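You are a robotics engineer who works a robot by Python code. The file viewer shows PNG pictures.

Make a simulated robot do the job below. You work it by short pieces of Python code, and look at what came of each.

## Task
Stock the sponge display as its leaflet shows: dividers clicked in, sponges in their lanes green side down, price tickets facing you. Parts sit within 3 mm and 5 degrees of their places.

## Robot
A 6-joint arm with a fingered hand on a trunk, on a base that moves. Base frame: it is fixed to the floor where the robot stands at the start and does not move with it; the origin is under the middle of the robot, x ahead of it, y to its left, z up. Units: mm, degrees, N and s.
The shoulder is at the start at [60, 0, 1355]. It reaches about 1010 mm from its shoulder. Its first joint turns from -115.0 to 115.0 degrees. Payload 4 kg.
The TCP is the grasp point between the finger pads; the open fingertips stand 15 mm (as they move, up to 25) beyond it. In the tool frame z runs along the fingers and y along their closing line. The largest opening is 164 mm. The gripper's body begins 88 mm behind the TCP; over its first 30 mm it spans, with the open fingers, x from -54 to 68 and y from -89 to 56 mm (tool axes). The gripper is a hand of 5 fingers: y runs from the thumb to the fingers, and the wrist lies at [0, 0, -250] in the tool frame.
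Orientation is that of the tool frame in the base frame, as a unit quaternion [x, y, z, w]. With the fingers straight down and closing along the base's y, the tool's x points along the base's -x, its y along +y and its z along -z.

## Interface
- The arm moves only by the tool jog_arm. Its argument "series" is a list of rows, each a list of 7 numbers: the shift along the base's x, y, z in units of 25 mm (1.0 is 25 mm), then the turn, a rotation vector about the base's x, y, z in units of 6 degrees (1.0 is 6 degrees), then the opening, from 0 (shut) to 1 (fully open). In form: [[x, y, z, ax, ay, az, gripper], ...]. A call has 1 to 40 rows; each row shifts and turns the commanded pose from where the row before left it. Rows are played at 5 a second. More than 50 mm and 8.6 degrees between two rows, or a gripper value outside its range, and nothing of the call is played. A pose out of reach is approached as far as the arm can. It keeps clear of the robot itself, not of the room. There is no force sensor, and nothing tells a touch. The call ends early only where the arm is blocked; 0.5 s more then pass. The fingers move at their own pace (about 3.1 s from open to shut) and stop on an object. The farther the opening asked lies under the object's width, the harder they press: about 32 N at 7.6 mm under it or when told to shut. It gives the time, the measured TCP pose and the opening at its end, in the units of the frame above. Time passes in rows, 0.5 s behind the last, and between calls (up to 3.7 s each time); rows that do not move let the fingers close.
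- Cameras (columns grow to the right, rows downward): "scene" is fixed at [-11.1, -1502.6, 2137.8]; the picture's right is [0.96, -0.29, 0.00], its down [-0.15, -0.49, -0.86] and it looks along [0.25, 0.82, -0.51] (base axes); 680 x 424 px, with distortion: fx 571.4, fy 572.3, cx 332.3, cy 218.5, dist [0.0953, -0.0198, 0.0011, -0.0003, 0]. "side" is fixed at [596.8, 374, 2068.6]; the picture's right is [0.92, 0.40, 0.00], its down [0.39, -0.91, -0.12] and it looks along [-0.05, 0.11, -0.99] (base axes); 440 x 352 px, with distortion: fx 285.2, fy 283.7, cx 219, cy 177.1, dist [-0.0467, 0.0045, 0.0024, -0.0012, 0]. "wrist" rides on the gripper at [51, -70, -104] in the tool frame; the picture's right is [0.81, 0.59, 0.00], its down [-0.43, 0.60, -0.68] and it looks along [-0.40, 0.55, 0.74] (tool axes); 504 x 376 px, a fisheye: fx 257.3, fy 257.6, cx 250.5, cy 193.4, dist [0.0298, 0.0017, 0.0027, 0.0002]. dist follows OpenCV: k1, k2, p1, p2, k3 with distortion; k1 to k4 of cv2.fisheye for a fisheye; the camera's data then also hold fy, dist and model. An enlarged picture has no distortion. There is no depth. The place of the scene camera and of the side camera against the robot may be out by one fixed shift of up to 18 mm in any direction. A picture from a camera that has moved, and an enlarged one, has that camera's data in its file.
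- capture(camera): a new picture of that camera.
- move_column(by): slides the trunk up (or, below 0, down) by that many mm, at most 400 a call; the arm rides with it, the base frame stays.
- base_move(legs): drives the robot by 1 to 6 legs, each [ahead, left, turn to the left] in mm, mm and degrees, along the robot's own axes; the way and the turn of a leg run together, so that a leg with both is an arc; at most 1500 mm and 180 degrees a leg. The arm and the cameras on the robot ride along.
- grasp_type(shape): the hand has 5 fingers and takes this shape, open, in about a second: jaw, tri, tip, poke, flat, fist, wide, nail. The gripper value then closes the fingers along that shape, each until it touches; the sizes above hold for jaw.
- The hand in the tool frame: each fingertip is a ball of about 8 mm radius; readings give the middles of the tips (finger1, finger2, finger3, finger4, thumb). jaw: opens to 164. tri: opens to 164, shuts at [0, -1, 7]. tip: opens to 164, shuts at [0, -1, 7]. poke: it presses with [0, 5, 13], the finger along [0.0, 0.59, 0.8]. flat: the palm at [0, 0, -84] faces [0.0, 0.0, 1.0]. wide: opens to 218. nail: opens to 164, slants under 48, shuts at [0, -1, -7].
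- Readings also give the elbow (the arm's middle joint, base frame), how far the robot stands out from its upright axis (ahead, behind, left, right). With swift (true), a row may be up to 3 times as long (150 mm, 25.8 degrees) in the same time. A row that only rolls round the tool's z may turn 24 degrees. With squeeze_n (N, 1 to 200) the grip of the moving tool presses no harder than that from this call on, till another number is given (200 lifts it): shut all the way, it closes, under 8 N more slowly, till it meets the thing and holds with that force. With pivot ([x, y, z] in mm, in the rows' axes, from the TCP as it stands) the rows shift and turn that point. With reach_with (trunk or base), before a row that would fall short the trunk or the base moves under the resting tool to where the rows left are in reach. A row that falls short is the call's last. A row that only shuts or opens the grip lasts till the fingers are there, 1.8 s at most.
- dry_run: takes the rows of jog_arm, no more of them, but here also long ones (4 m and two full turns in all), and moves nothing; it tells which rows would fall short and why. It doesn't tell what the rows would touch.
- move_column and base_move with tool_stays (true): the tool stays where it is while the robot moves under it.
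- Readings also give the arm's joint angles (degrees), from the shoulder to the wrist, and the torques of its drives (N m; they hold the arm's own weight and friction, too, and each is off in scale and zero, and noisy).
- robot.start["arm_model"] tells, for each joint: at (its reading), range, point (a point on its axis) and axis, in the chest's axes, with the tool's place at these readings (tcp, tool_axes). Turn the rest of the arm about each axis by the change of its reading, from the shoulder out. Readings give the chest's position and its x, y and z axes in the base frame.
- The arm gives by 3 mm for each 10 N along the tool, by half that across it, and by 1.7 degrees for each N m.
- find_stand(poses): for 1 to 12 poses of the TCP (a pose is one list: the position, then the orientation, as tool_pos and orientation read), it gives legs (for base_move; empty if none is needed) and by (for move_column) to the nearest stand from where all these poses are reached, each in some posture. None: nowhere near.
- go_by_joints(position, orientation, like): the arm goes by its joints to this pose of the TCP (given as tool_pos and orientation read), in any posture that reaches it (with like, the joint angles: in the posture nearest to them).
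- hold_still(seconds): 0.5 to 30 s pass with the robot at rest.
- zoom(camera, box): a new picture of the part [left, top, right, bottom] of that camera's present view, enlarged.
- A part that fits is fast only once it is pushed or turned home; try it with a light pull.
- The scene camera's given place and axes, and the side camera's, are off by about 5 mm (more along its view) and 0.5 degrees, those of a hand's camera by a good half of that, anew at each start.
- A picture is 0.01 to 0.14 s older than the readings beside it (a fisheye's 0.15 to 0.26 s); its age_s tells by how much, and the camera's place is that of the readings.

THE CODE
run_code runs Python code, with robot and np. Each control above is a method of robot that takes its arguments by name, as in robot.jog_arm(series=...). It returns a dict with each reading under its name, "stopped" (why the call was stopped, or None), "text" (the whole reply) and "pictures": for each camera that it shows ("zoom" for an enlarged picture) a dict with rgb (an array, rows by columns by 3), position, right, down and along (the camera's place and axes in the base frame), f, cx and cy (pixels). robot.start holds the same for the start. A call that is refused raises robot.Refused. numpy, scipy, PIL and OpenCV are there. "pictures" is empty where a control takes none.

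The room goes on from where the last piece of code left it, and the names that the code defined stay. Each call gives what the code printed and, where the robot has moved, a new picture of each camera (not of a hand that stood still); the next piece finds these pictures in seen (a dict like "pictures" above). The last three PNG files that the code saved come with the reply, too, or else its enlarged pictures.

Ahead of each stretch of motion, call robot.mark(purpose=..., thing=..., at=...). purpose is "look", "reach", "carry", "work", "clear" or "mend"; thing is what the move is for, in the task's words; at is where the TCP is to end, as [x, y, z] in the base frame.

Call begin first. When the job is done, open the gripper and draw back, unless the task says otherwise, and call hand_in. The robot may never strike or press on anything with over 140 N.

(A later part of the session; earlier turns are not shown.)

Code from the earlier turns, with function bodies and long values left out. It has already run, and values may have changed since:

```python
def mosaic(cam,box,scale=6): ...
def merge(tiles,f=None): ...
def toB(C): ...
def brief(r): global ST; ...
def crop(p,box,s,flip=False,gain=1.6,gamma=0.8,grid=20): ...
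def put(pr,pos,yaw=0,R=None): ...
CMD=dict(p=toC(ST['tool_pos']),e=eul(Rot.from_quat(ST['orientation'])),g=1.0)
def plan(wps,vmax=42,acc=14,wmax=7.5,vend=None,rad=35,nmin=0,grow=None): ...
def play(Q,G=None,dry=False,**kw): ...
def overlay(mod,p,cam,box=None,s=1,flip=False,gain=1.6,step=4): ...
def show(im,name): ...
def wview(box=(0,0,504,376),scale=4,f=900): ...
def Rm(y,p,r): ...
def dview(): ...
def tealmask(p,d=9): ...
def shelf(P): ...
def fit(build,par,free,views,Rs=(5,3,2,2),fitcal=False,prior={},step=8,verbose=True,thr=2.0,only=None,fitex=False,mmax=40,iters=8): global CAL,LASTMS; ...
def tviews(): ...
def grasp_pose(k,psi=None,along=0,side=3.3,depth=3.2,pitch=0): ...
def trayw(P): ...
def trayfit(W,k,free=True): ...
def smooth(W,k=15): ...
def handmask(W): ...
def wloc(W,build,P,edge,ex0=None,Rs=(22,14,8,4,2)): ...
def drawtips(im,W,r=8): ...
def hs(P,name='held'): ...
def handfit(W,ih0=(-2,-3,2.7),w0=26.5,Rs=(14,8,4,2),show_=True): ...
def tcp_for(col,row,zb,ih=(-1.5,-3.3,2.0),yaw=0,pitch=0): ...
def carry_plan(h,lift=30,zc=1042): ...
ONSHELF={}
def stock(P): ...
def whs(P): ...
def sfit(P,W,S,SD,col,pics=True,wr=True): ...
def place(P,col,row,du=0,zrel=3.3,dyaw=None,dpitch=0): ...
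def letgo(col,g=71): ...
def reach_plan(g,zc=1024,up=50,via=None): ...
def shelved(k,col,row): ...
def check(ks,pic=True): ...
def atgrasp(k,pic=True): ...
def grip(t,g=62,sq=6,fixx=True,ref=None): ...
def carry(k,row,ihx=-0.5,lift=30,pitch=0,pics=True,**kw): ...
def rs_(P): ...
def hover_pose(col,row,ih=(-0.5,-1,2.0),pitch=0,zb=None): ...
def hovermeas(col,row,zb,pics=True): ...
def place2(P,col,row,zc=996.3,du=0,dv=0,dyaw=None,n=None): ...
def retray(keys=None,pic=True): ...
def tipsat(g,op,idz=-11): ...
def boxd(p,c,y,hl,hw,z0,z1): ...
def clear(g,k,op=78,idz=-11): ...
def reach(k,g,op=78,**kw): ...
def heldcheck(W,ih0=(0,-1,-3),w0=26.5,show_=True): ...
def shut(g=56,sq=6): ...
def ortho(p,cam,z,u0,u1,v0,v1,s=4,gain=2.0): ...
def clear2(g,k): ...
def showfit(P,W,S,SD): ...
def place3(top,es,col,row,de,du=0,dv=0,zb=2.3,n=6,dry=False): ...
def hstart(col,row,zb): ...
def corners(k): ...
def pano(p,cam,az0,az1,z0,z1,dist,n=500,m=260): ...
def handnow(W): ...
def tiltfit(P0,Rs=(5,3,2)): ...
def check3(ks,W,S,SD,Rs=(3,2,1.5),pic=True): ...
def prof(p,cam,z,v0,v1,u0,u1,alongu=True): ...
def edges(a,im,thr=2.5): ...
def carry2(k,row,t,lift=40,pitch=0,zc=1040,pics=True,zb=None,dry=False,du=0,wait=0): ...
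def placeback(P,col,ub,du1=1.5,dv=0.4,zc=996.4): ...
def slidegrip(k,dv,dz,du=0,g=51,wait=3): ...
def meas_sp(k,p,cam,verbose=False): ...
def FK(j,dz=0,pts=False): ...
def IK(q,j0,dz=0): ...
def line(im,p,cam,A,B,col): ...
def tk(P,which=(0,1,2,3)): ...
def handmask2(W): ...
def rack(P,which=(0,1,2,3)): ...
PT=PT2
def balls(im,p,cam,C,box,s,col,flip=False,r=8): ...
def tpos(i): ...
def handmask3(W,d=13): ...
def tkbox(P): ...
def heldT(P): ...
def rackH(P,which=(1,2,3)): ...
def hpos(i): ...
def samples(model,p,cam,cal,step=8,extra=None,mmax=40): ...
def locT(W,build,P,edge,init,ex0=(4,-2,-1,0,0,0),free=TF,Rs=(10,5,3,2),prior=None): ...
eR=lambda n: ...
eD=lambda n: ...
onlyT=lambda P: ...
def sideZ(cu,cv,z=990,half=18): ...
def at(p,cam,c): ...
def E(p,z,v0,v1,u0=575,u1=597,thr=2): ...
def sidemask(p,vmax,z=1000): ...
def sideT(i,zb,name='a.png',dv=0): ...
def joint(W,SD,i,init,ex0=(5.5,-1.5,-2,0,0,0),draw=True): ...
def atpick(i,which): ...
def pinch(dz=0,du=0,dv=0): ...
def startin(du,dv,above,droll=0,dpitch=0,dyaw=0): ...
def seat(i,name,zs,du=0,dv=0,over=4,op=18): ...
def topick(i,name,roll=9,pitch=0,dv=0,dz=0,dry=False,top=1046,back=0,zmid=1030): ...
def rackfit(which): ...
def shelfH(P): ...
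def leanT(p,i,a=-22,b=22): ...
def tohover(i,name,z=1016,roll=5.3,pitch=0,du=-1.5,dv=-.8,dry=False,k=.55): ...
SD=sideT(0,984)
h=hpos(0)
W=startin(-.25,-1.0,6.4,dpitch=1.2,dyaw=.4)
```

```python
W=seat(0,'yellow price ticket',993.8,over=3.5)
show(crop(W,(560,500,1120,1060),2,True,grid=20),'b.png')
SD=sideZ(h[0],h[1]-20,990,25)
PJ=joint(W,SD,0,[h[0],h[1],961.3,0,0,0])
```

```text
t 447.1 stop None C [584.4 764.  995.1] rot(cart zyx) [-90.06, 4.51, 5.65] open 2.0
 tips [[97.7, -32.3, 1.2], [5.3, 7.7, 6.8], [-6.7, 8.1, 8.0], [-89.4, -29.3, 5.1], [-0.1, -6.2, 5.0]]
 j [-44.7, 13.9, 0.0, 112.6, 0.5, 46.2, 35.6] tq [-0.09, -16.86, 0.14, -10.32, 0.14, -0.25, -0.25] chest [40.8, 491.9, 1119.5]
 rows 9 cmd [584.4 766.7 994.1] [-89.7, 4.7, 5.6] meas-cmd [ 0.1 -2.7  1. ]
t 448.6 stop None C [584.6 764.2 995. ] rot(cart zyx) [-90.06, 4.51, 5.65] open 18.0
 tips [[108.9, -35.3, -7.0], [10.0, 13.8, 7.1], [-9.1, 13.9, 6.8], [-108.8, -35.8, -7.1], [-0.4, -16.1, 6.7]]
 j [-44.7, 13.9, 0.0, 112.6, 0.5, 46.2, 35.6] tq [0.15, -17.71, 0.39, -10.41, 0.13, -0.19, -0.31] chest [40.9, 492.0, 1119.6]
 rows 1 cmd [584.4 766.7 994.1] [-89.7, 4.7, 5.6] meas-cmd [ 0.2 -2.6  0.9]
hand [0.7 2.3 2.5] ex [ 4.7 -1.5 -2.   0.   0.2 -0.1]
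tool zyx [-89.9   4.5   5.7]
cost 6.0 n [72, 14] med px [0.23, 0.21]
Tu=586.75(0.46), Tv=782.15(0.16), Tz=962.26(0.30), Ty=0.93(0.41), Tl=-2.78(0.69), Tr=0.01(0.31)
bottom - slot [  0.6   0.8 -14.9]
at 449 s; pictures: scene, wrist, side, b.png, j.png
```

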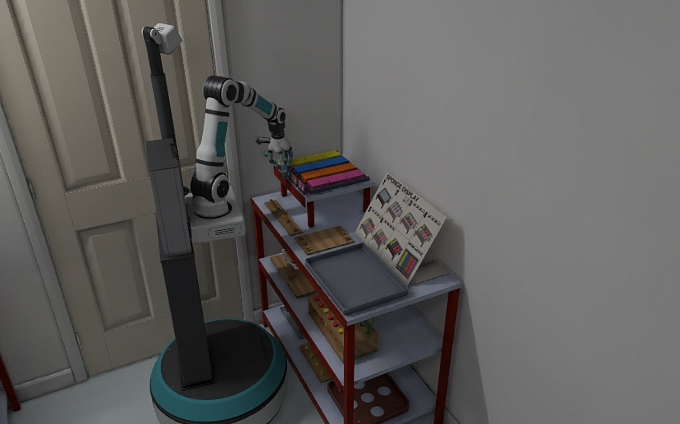

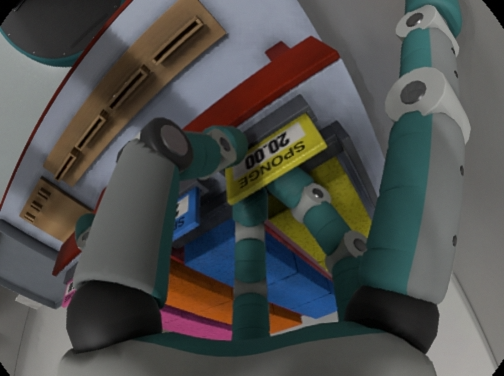

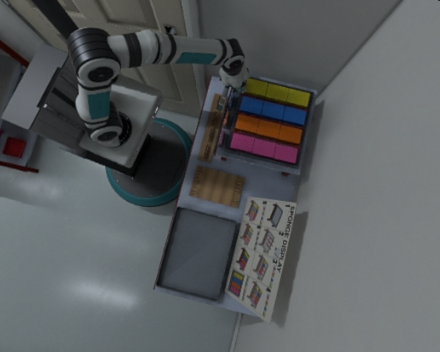

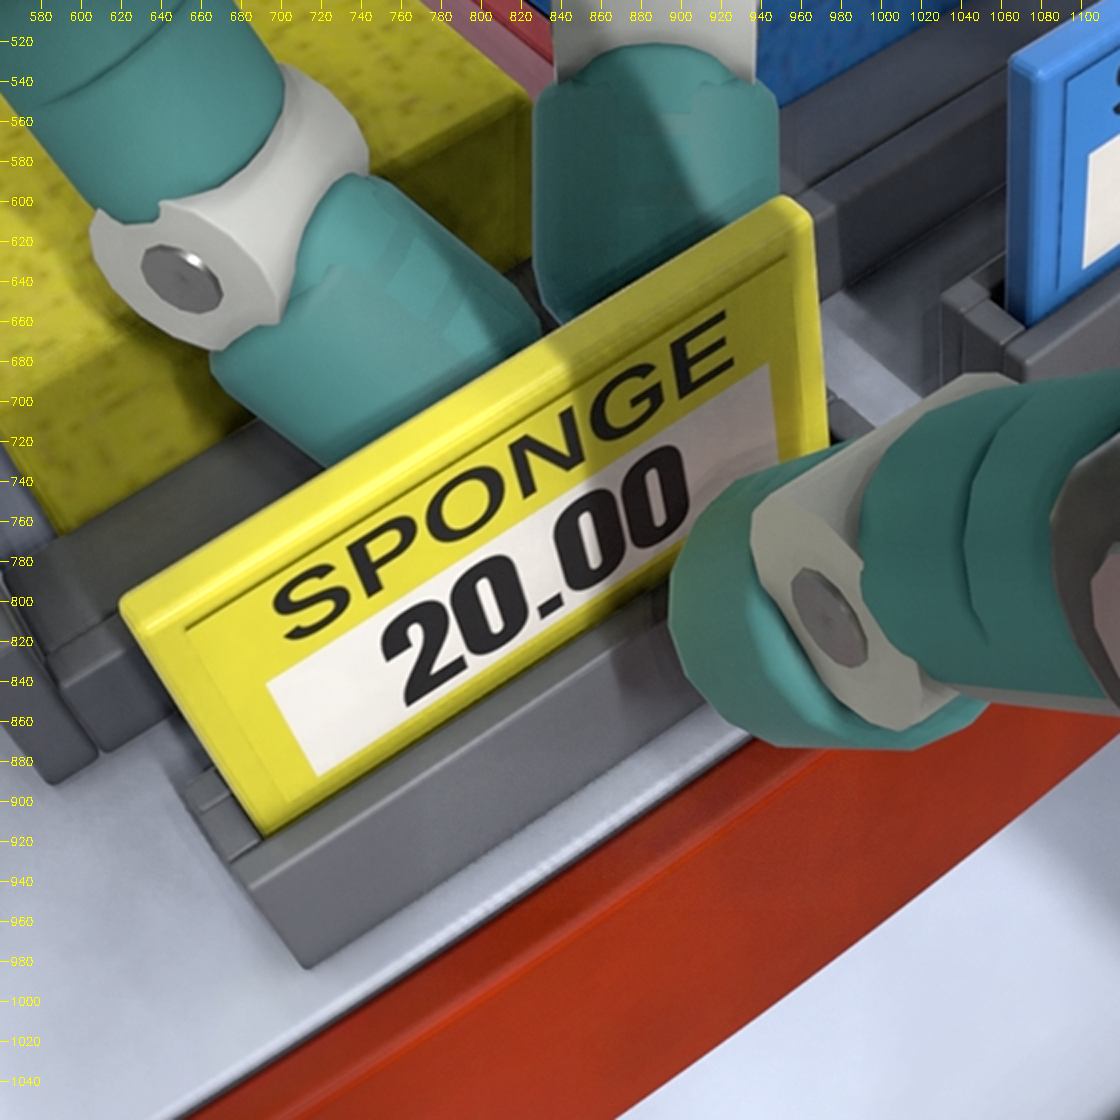

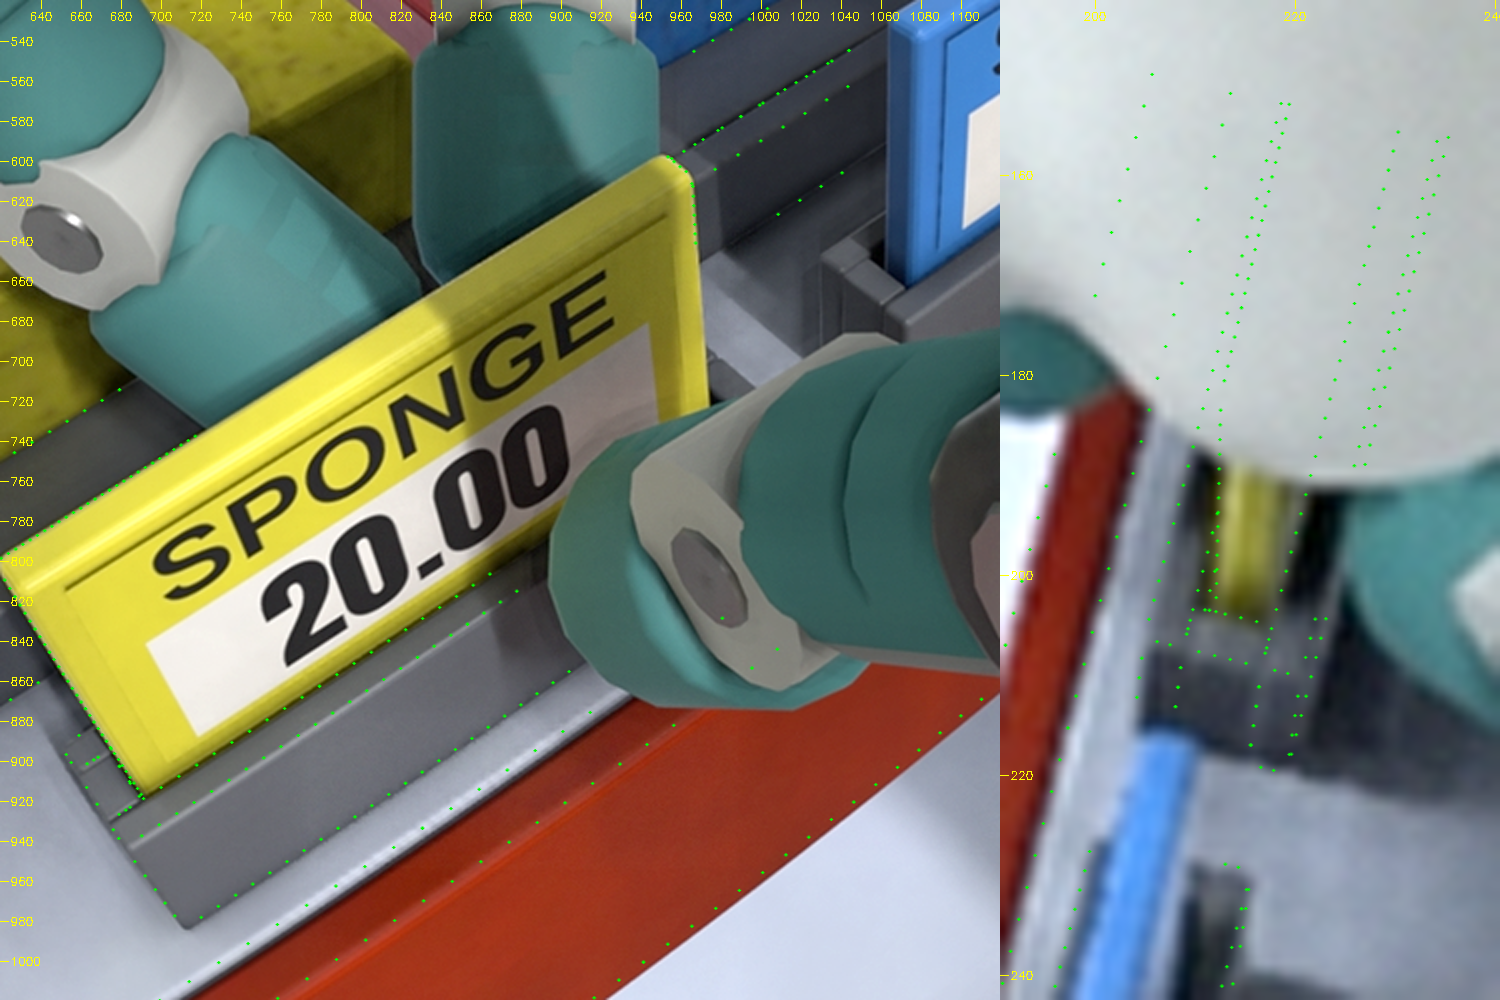

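```python
TPL=[0,1,2,3]
KS2=merge(mosaic('scene',[260,135,330,200])); c=at(KS2,'scene',hpos(1)+[0,0,30]).astype(int)
m=shelf(PT); m.update({'tk%d'%i:put(tkbox(PT),hpos(i),-.17) for i in range(4)}); KS2['edge']=lambda n:n.startswith(('hold','tk'))
bx=(c[0]-75,c[1]-85,c[0]+110,c[1]+125); show(np.hstack([crop(KS2,bx,5,grid=0),overlay(m,KS2,'scene',bx,5,step=3)]),'c.png')
p=CMD['p'].copy()
Qx=plan([(p[0],p[1],1050,*CMD['e']),(500,705,1095,-90,0,3)],vmax=30,acc=9,rad=12)
j=np.array(ST['joint angles'])
for q in Qx: j,er=IK(q,j); print(np.round(q,1),np.round(j),round(er,2))
```

```text
[ 584.4  766.7 1000.6  -89.7    4.7    5.6] [-45.  14.   0. 112.   1.  47.  35.] 0.0
[ 584.4  766.7 1015.1  -89.7    4.7    5.6] [-45.  13.   0. 111.   1.  49.  35.] 0.0
[ 584.4  766.7 1037.6  -89.7    4.7    5.6] [-45.  11.   0. 110.   1.  52.  35.] 0.0
[ 570.8  756.9 1057.2  -89.7    3.9    5.2] [-45.   8.   0. 111.   0.  55.  36.] 0.0
[ 549.9  741.5 1068.4  -89.8    2.8    4.5] [-45.   4.   0. 114.  -0.  57.  37.] 0.0
[ 529.4  726.5 1079.3  -89.9    1.6    3.9] [-46.  -0.   0. 116.  -1.  60.  37.] 0.0
[ 513.7  715.  1087.7  -90.     0.8    3.4] [-46.  -3.   0. 118.  -2.  62.  38.] 0.0
[ 503.9  707.9 1092.9  -90.     0.2    3.1] [-46.  -5.   0. 119.  -2.  63.  38.] 0.0
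[ 500.  705. 1095.  -90.    0.    3.] [-46.  -6.   0. 120.  -2.  63.  38.] 0.0
at 449 s; pictures: c.png
```

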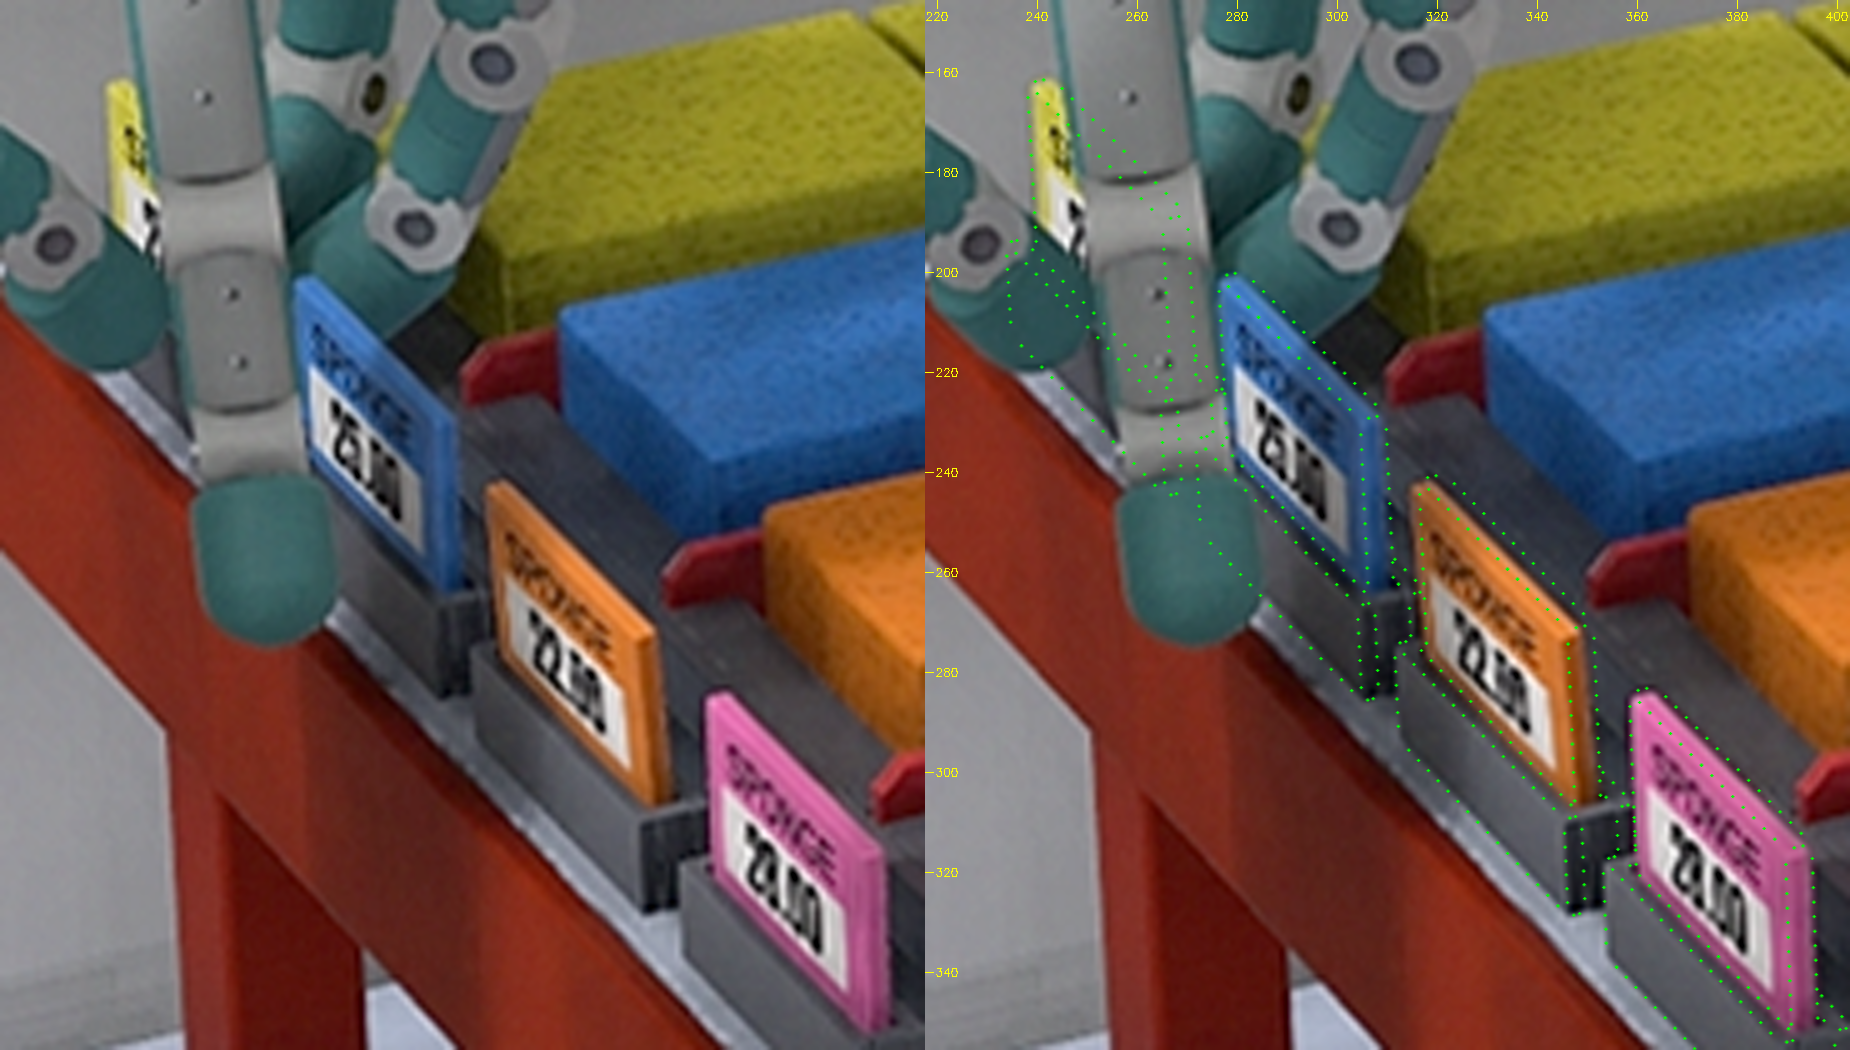

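```python
def alltk(P):
    m=shelf(P)
    for i in range(4): m['tk%d'%i]=put(tkbox(P),hpos(i)+[P['tu%d'%i],P['tv%d'%i],P['tz%d'%i]],R=Rm(P['ty%d'%i]-.17,P['tl%d'%i],0))
    return m
def meastk(which,mask=True):
    S=merge(mosaic('scene',[265,150,325,200])); D=merge(mosaic('side',[205,75,250,160]))
    P=dict(PT); P.update({'t%s%d'%(a,i):0. for a in 'uvzyl' for i in range(4)}); P['tl2']=-2.5; P['tu2']=.5
    for p,c in((S,'scene'),(D,'side')):
        p['edge']=lambda n:n in ['tk%d'%i for i in which]
        if mask: p['mask']=tealmask(p,9)
    fr=['t%s%d'%(a,i) for i in which for a in 'uvzyl']; pr={k:{'u':.6,'v':.7,'z':1.5,'y':1.,'l':4}[k[1]] for k in fr}
    P=fit(alltk,P,fr,[(S,'scene'),(D,'side')],Rs=(2.5,2,1.5),step=3,prior=pr)
    c=at(S,'scene',hpos(1)+[0,-35,25]).astype(int); show(overlay(alltk(P),S,'scene',(c[0]-95,c[1]-100,c[0]+95,c[1]+100),5,step=3),'a.png')
    show(np.vstack([ortho(D,'side',z,573,598,505,825,s=5,gain=1.8) for z in(977.2,1005.3)]),'b.png')
    for i in which: leanT(D,i)
    return P
PF=meastk((1,2,3))
```

```text
cost 42.3 n [156, 239] med px [0.32, 0.33]
tu1=-0.77(0.18), tv1=-0.14(0.42), tz1=-0.16(0.60), ty1=-0.07(0.31), tl1=0.15(0.33), tu2=0.69(0.41), tv2=-0.41(0.35), tz2=-0.57(0.36), ty2=0.24(0.31), tl2=-3.72(0.60), tu3=0.14(0.39), tv3=-0.36(0.39), tz3=-0.90(0.37), ty3=-0.06(0.32), tl3=-0.80(0.57)
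1 top [(-7.6, 109), (-6.3, -25), (-4.1, -65), (-2.7, 51), (0.4, -21), (1.4, 19), (3.1, -47), (6.8, 30)] holder end [(-5.6, -21)]
2 top [(-7.6, 85), (-6.3, -16), (-4.0, 66), (-2.8, -17), (-0.8, -41), (2.2, -21), (3.8, -33), (6.6, 33)] holder end [(-7.4, 15), (-5.7, -87)]
3 top [(-7.6, 130), (-6.3, -29), (-4.1, -63), (-2.3, 106), (-0.9, -22), (1.1, -54), (3.7, -61), (6.6, 41)] holder end [(-5.7, -52), (-2.8, 10), (-1.7, -10), (6.3, 10)]
at 449 s; pictures: a.png, b.png
```

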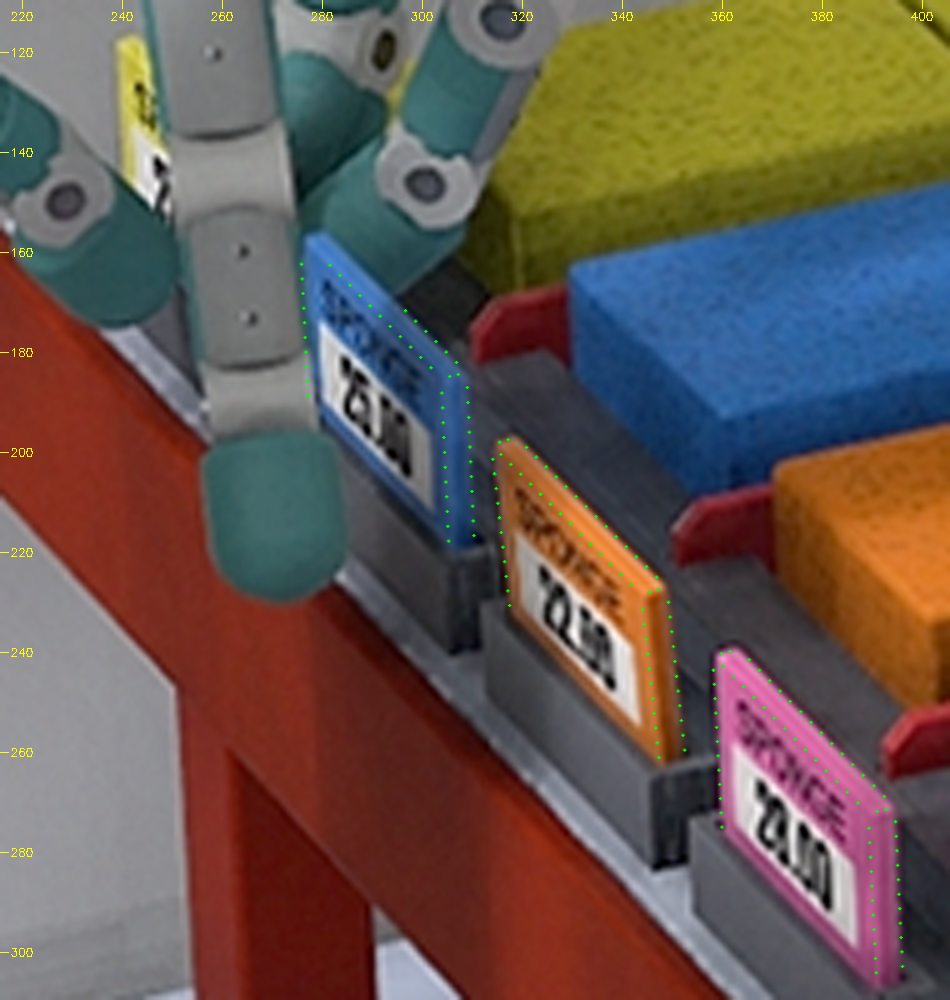

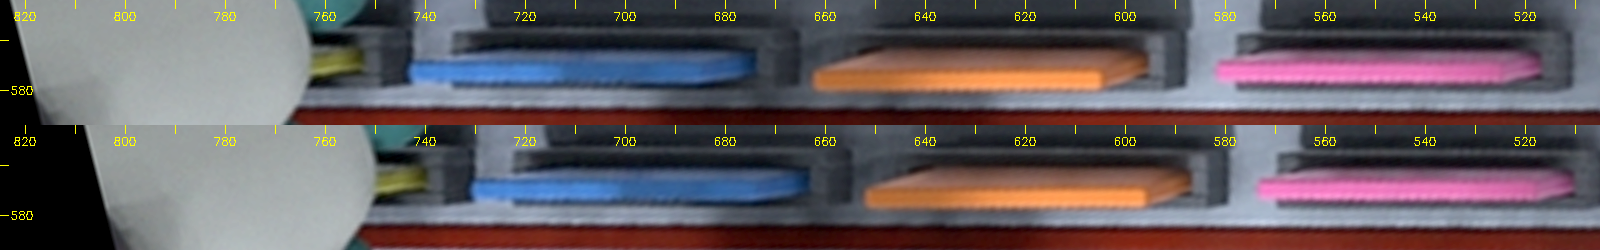

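```python
robot.mark(purpose='clear',thing='sponge display',at=toB([500,705,1095]).tolist())
G=np.array([18,18,18,45,75,105,135,164,164])/164
r=play(Qx,G)
D=dview()
for k in ONSHELF: meas_sp(k,D,'side')
PF=meastk((0,1,2,3))
S=merge(mosaic('scene',[250,125,390,245])); show(np.hstack([crop(S,(0,0,S['rgb'].shape[1],660),1,grid=0),crop(D,(0,0,D['rgb'].shape[1],660),1,grid=0)]),'c.png')
```

```text
t 450.9 stop None C [ 499.6  701.8 1095.6] rot(cart zyx) [-90.13, 0.0, 3.01] open 69.5
 tips [[111.1, -36.1, -9.0], [24.5, 34.0, 6.2], [-25.3, 35.3, 7.0], [-113.0, -37.3, -11.5], [0.2, -42.7, 7.3]]
 j [-45.9, -6.0, 0.0, 119.9, -1.9, 63.6, 37.8] tq [-0.09, -11.12, 0.26, -10.66, 0.08, -0.15, -0.35] chest [40.4, 491.6, 1119.6]
 rows 9 cmd [ 500.  705. 1095.] [-90.0, 0.0, 3.0] meas-cmd [-0.4 -3.2  0.6]
C1 yellow 0  du  -1.3 (len 84.4)  left [30.  29.9] right [-28.4 -28.3]  dv   0.8  yaw -0.1
A1 blue   0  du  -1.3 (len 84.3)  left [28.6 28.8] right [-29.7 -29.4]  dv  -0.4  yaw  0.2
B1 orange 0  du  -1.1 (len 84.5)  left [29.5 29.6] right [-28.5 -28.5]  dv   0.6  yaw  0.1
F1 pink   0  du  -1.6 (len 84.2)  left [29.1 29.1] right [-28.8 -28.9]  dv   0.1  yaw  0.0
D1 yellow 1  du  -0.8 (len 84.2)  left [28.7 28.5] right [-29.6 -29.9]  dv  -0.6  yaw -0.2
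E1 blue   1  du  -0.4 (len 84.0)  left [29.3 29.7] right [-29.1 -28.7]  dv   0.3  yaw  0.5
A0 orange 1  du  -1.2 (len 84.0)  left [28.4 28.6] right [-29.4 -29.4]  dv  -0.5  yaw  0.2
C0 pink   1  du  -1.7 (len 84.3)  left [27.9 27.9] right [-30.  -29.8]  dv  -1.0  yaw  0.0
E0 yellow 2  du  -0.7 (len 85.0)  left [29.  28.8] right [-29.2 -29.5]  dv  -0.2  yaw -0.2
B0 blue   2  du   0.9 (len 84.8)  left [30.  30.1] right [-28.3 -28.2]  dv   0.9  yaw  0.1
F0 orange 2  du  -0.7 (len 84.9)  left [28.8 28.8] right [-29.2 -29.4]  dv  -0.2  yaw  0.0
D0 pink   2  du  -1.1 (len 84.9)  left [27.4 28. ] right [-30.8 -29.7]  dv  -1.3  yaw  0.7
cost 56.5 n [219, 321] med px [0.33, 0.3]
tu0=-0.02(0.19), tv0=-0.36(0.46), tz0=-0.13(0.45), ty0=0.06(0.35), tl0=-0.09(0.34), tu1=-0.79(0.18), tv1=-0.14(0.44), tz1=-0.39(0.41), ty1=-0.06(0.31), tl1=0.15(0.32), tu2=0.69(0.41), tv2=-0.41(0.36), tz2=-0.66(0.37), ty2=0.23(0.31), tl2=-3.72(0.60), tu3=0.18(0.38), tv3=-0.35(0.37), tz3=-0.88(0.35), ty3=0.02(0.32), tl3=-0.87(0.57)
0 top [(-7.5, 116), (-6.3, -27), (-4.0, -64), (-2.0, 113), (-0.8, -38), (1.5, -53), (3.9, -65), (6.8, 36)] holder end [(-7.2, 15), (-5.7, -82), (2.4, 11), (3.6, -10)]
1 top [(-7.6, 80), (-6.4, -24), (-4.1, -60), (-2.8, 57), (1.4, 18), (3.1, -49), (6.8, 29)] holder end [(-5.6, -35), (2.4, 11)]
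2 top [(-7.6, 84), (-6.3, -16), (-4.0, 50), (-0.8, -29), (2.2, -21), (3.8, -32), (6.6, 33)] holder end [(-7.4, 12), (-5.7, -73)]
3 top [(-7.6, 130), (-6.3, -30), (-4.1, -61), (-2.3, 113), (-0.9, -25), (1.1, -62), (3.7, -61), (6.6, 40)] holder end [(-7.2, 10), (-5.7, -68), (-2.8, 12), (-1.7, -12), (2.2, 10), (3.4, -13)]
at 452 s; pictures: scene, wrist, side, a.png, b.png, c.png
```

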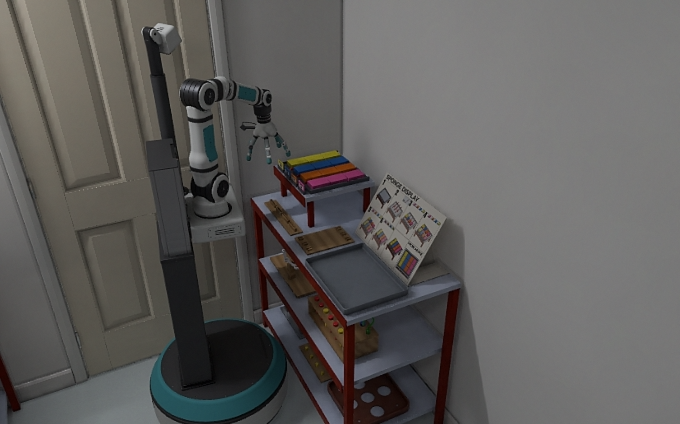

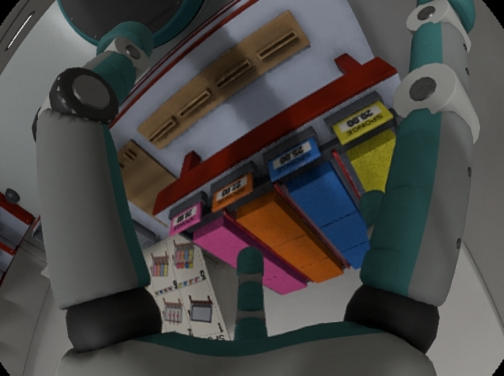

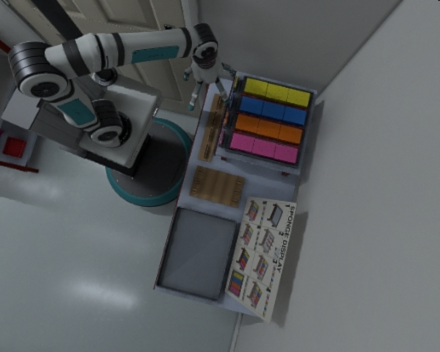

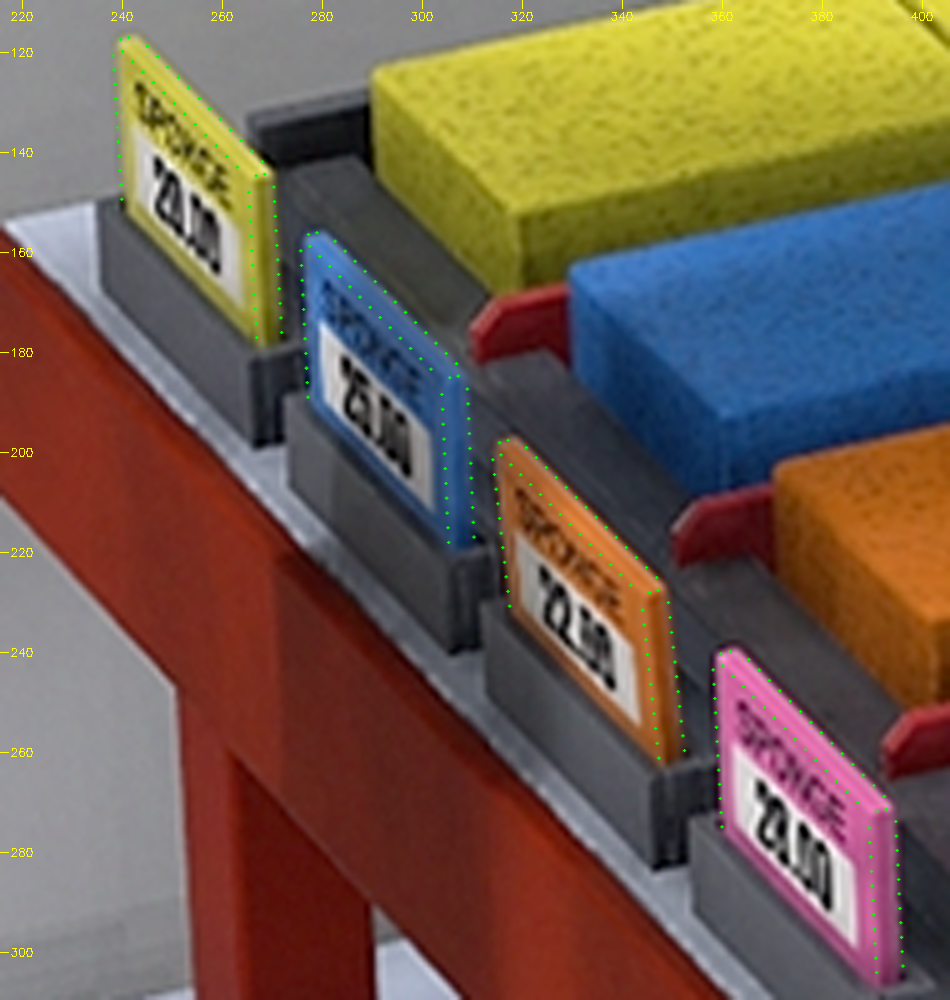

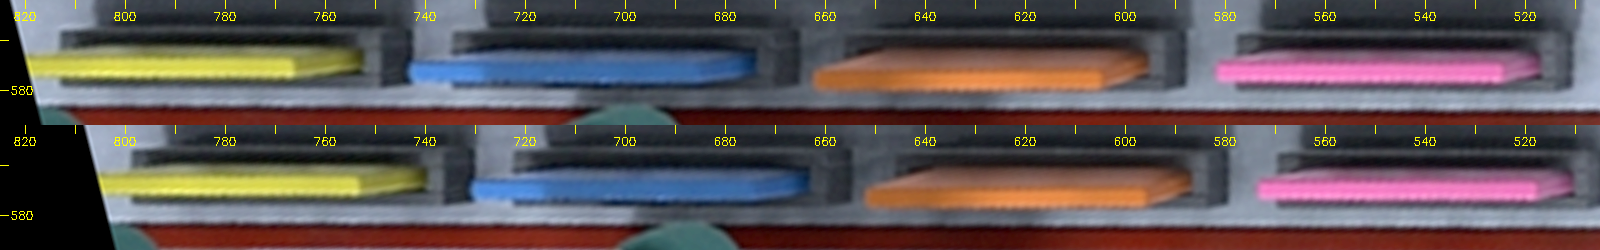

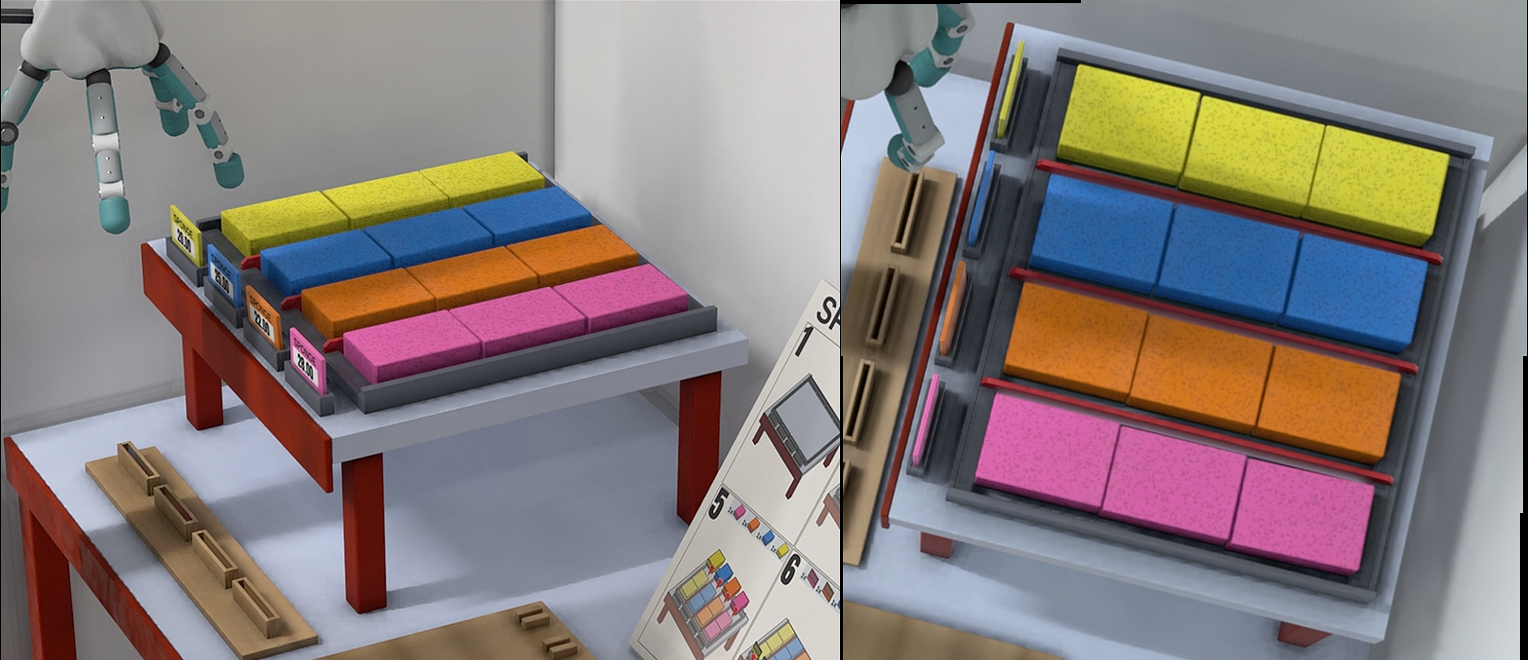

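Request:
hand_in()

```text
Handed in.
```

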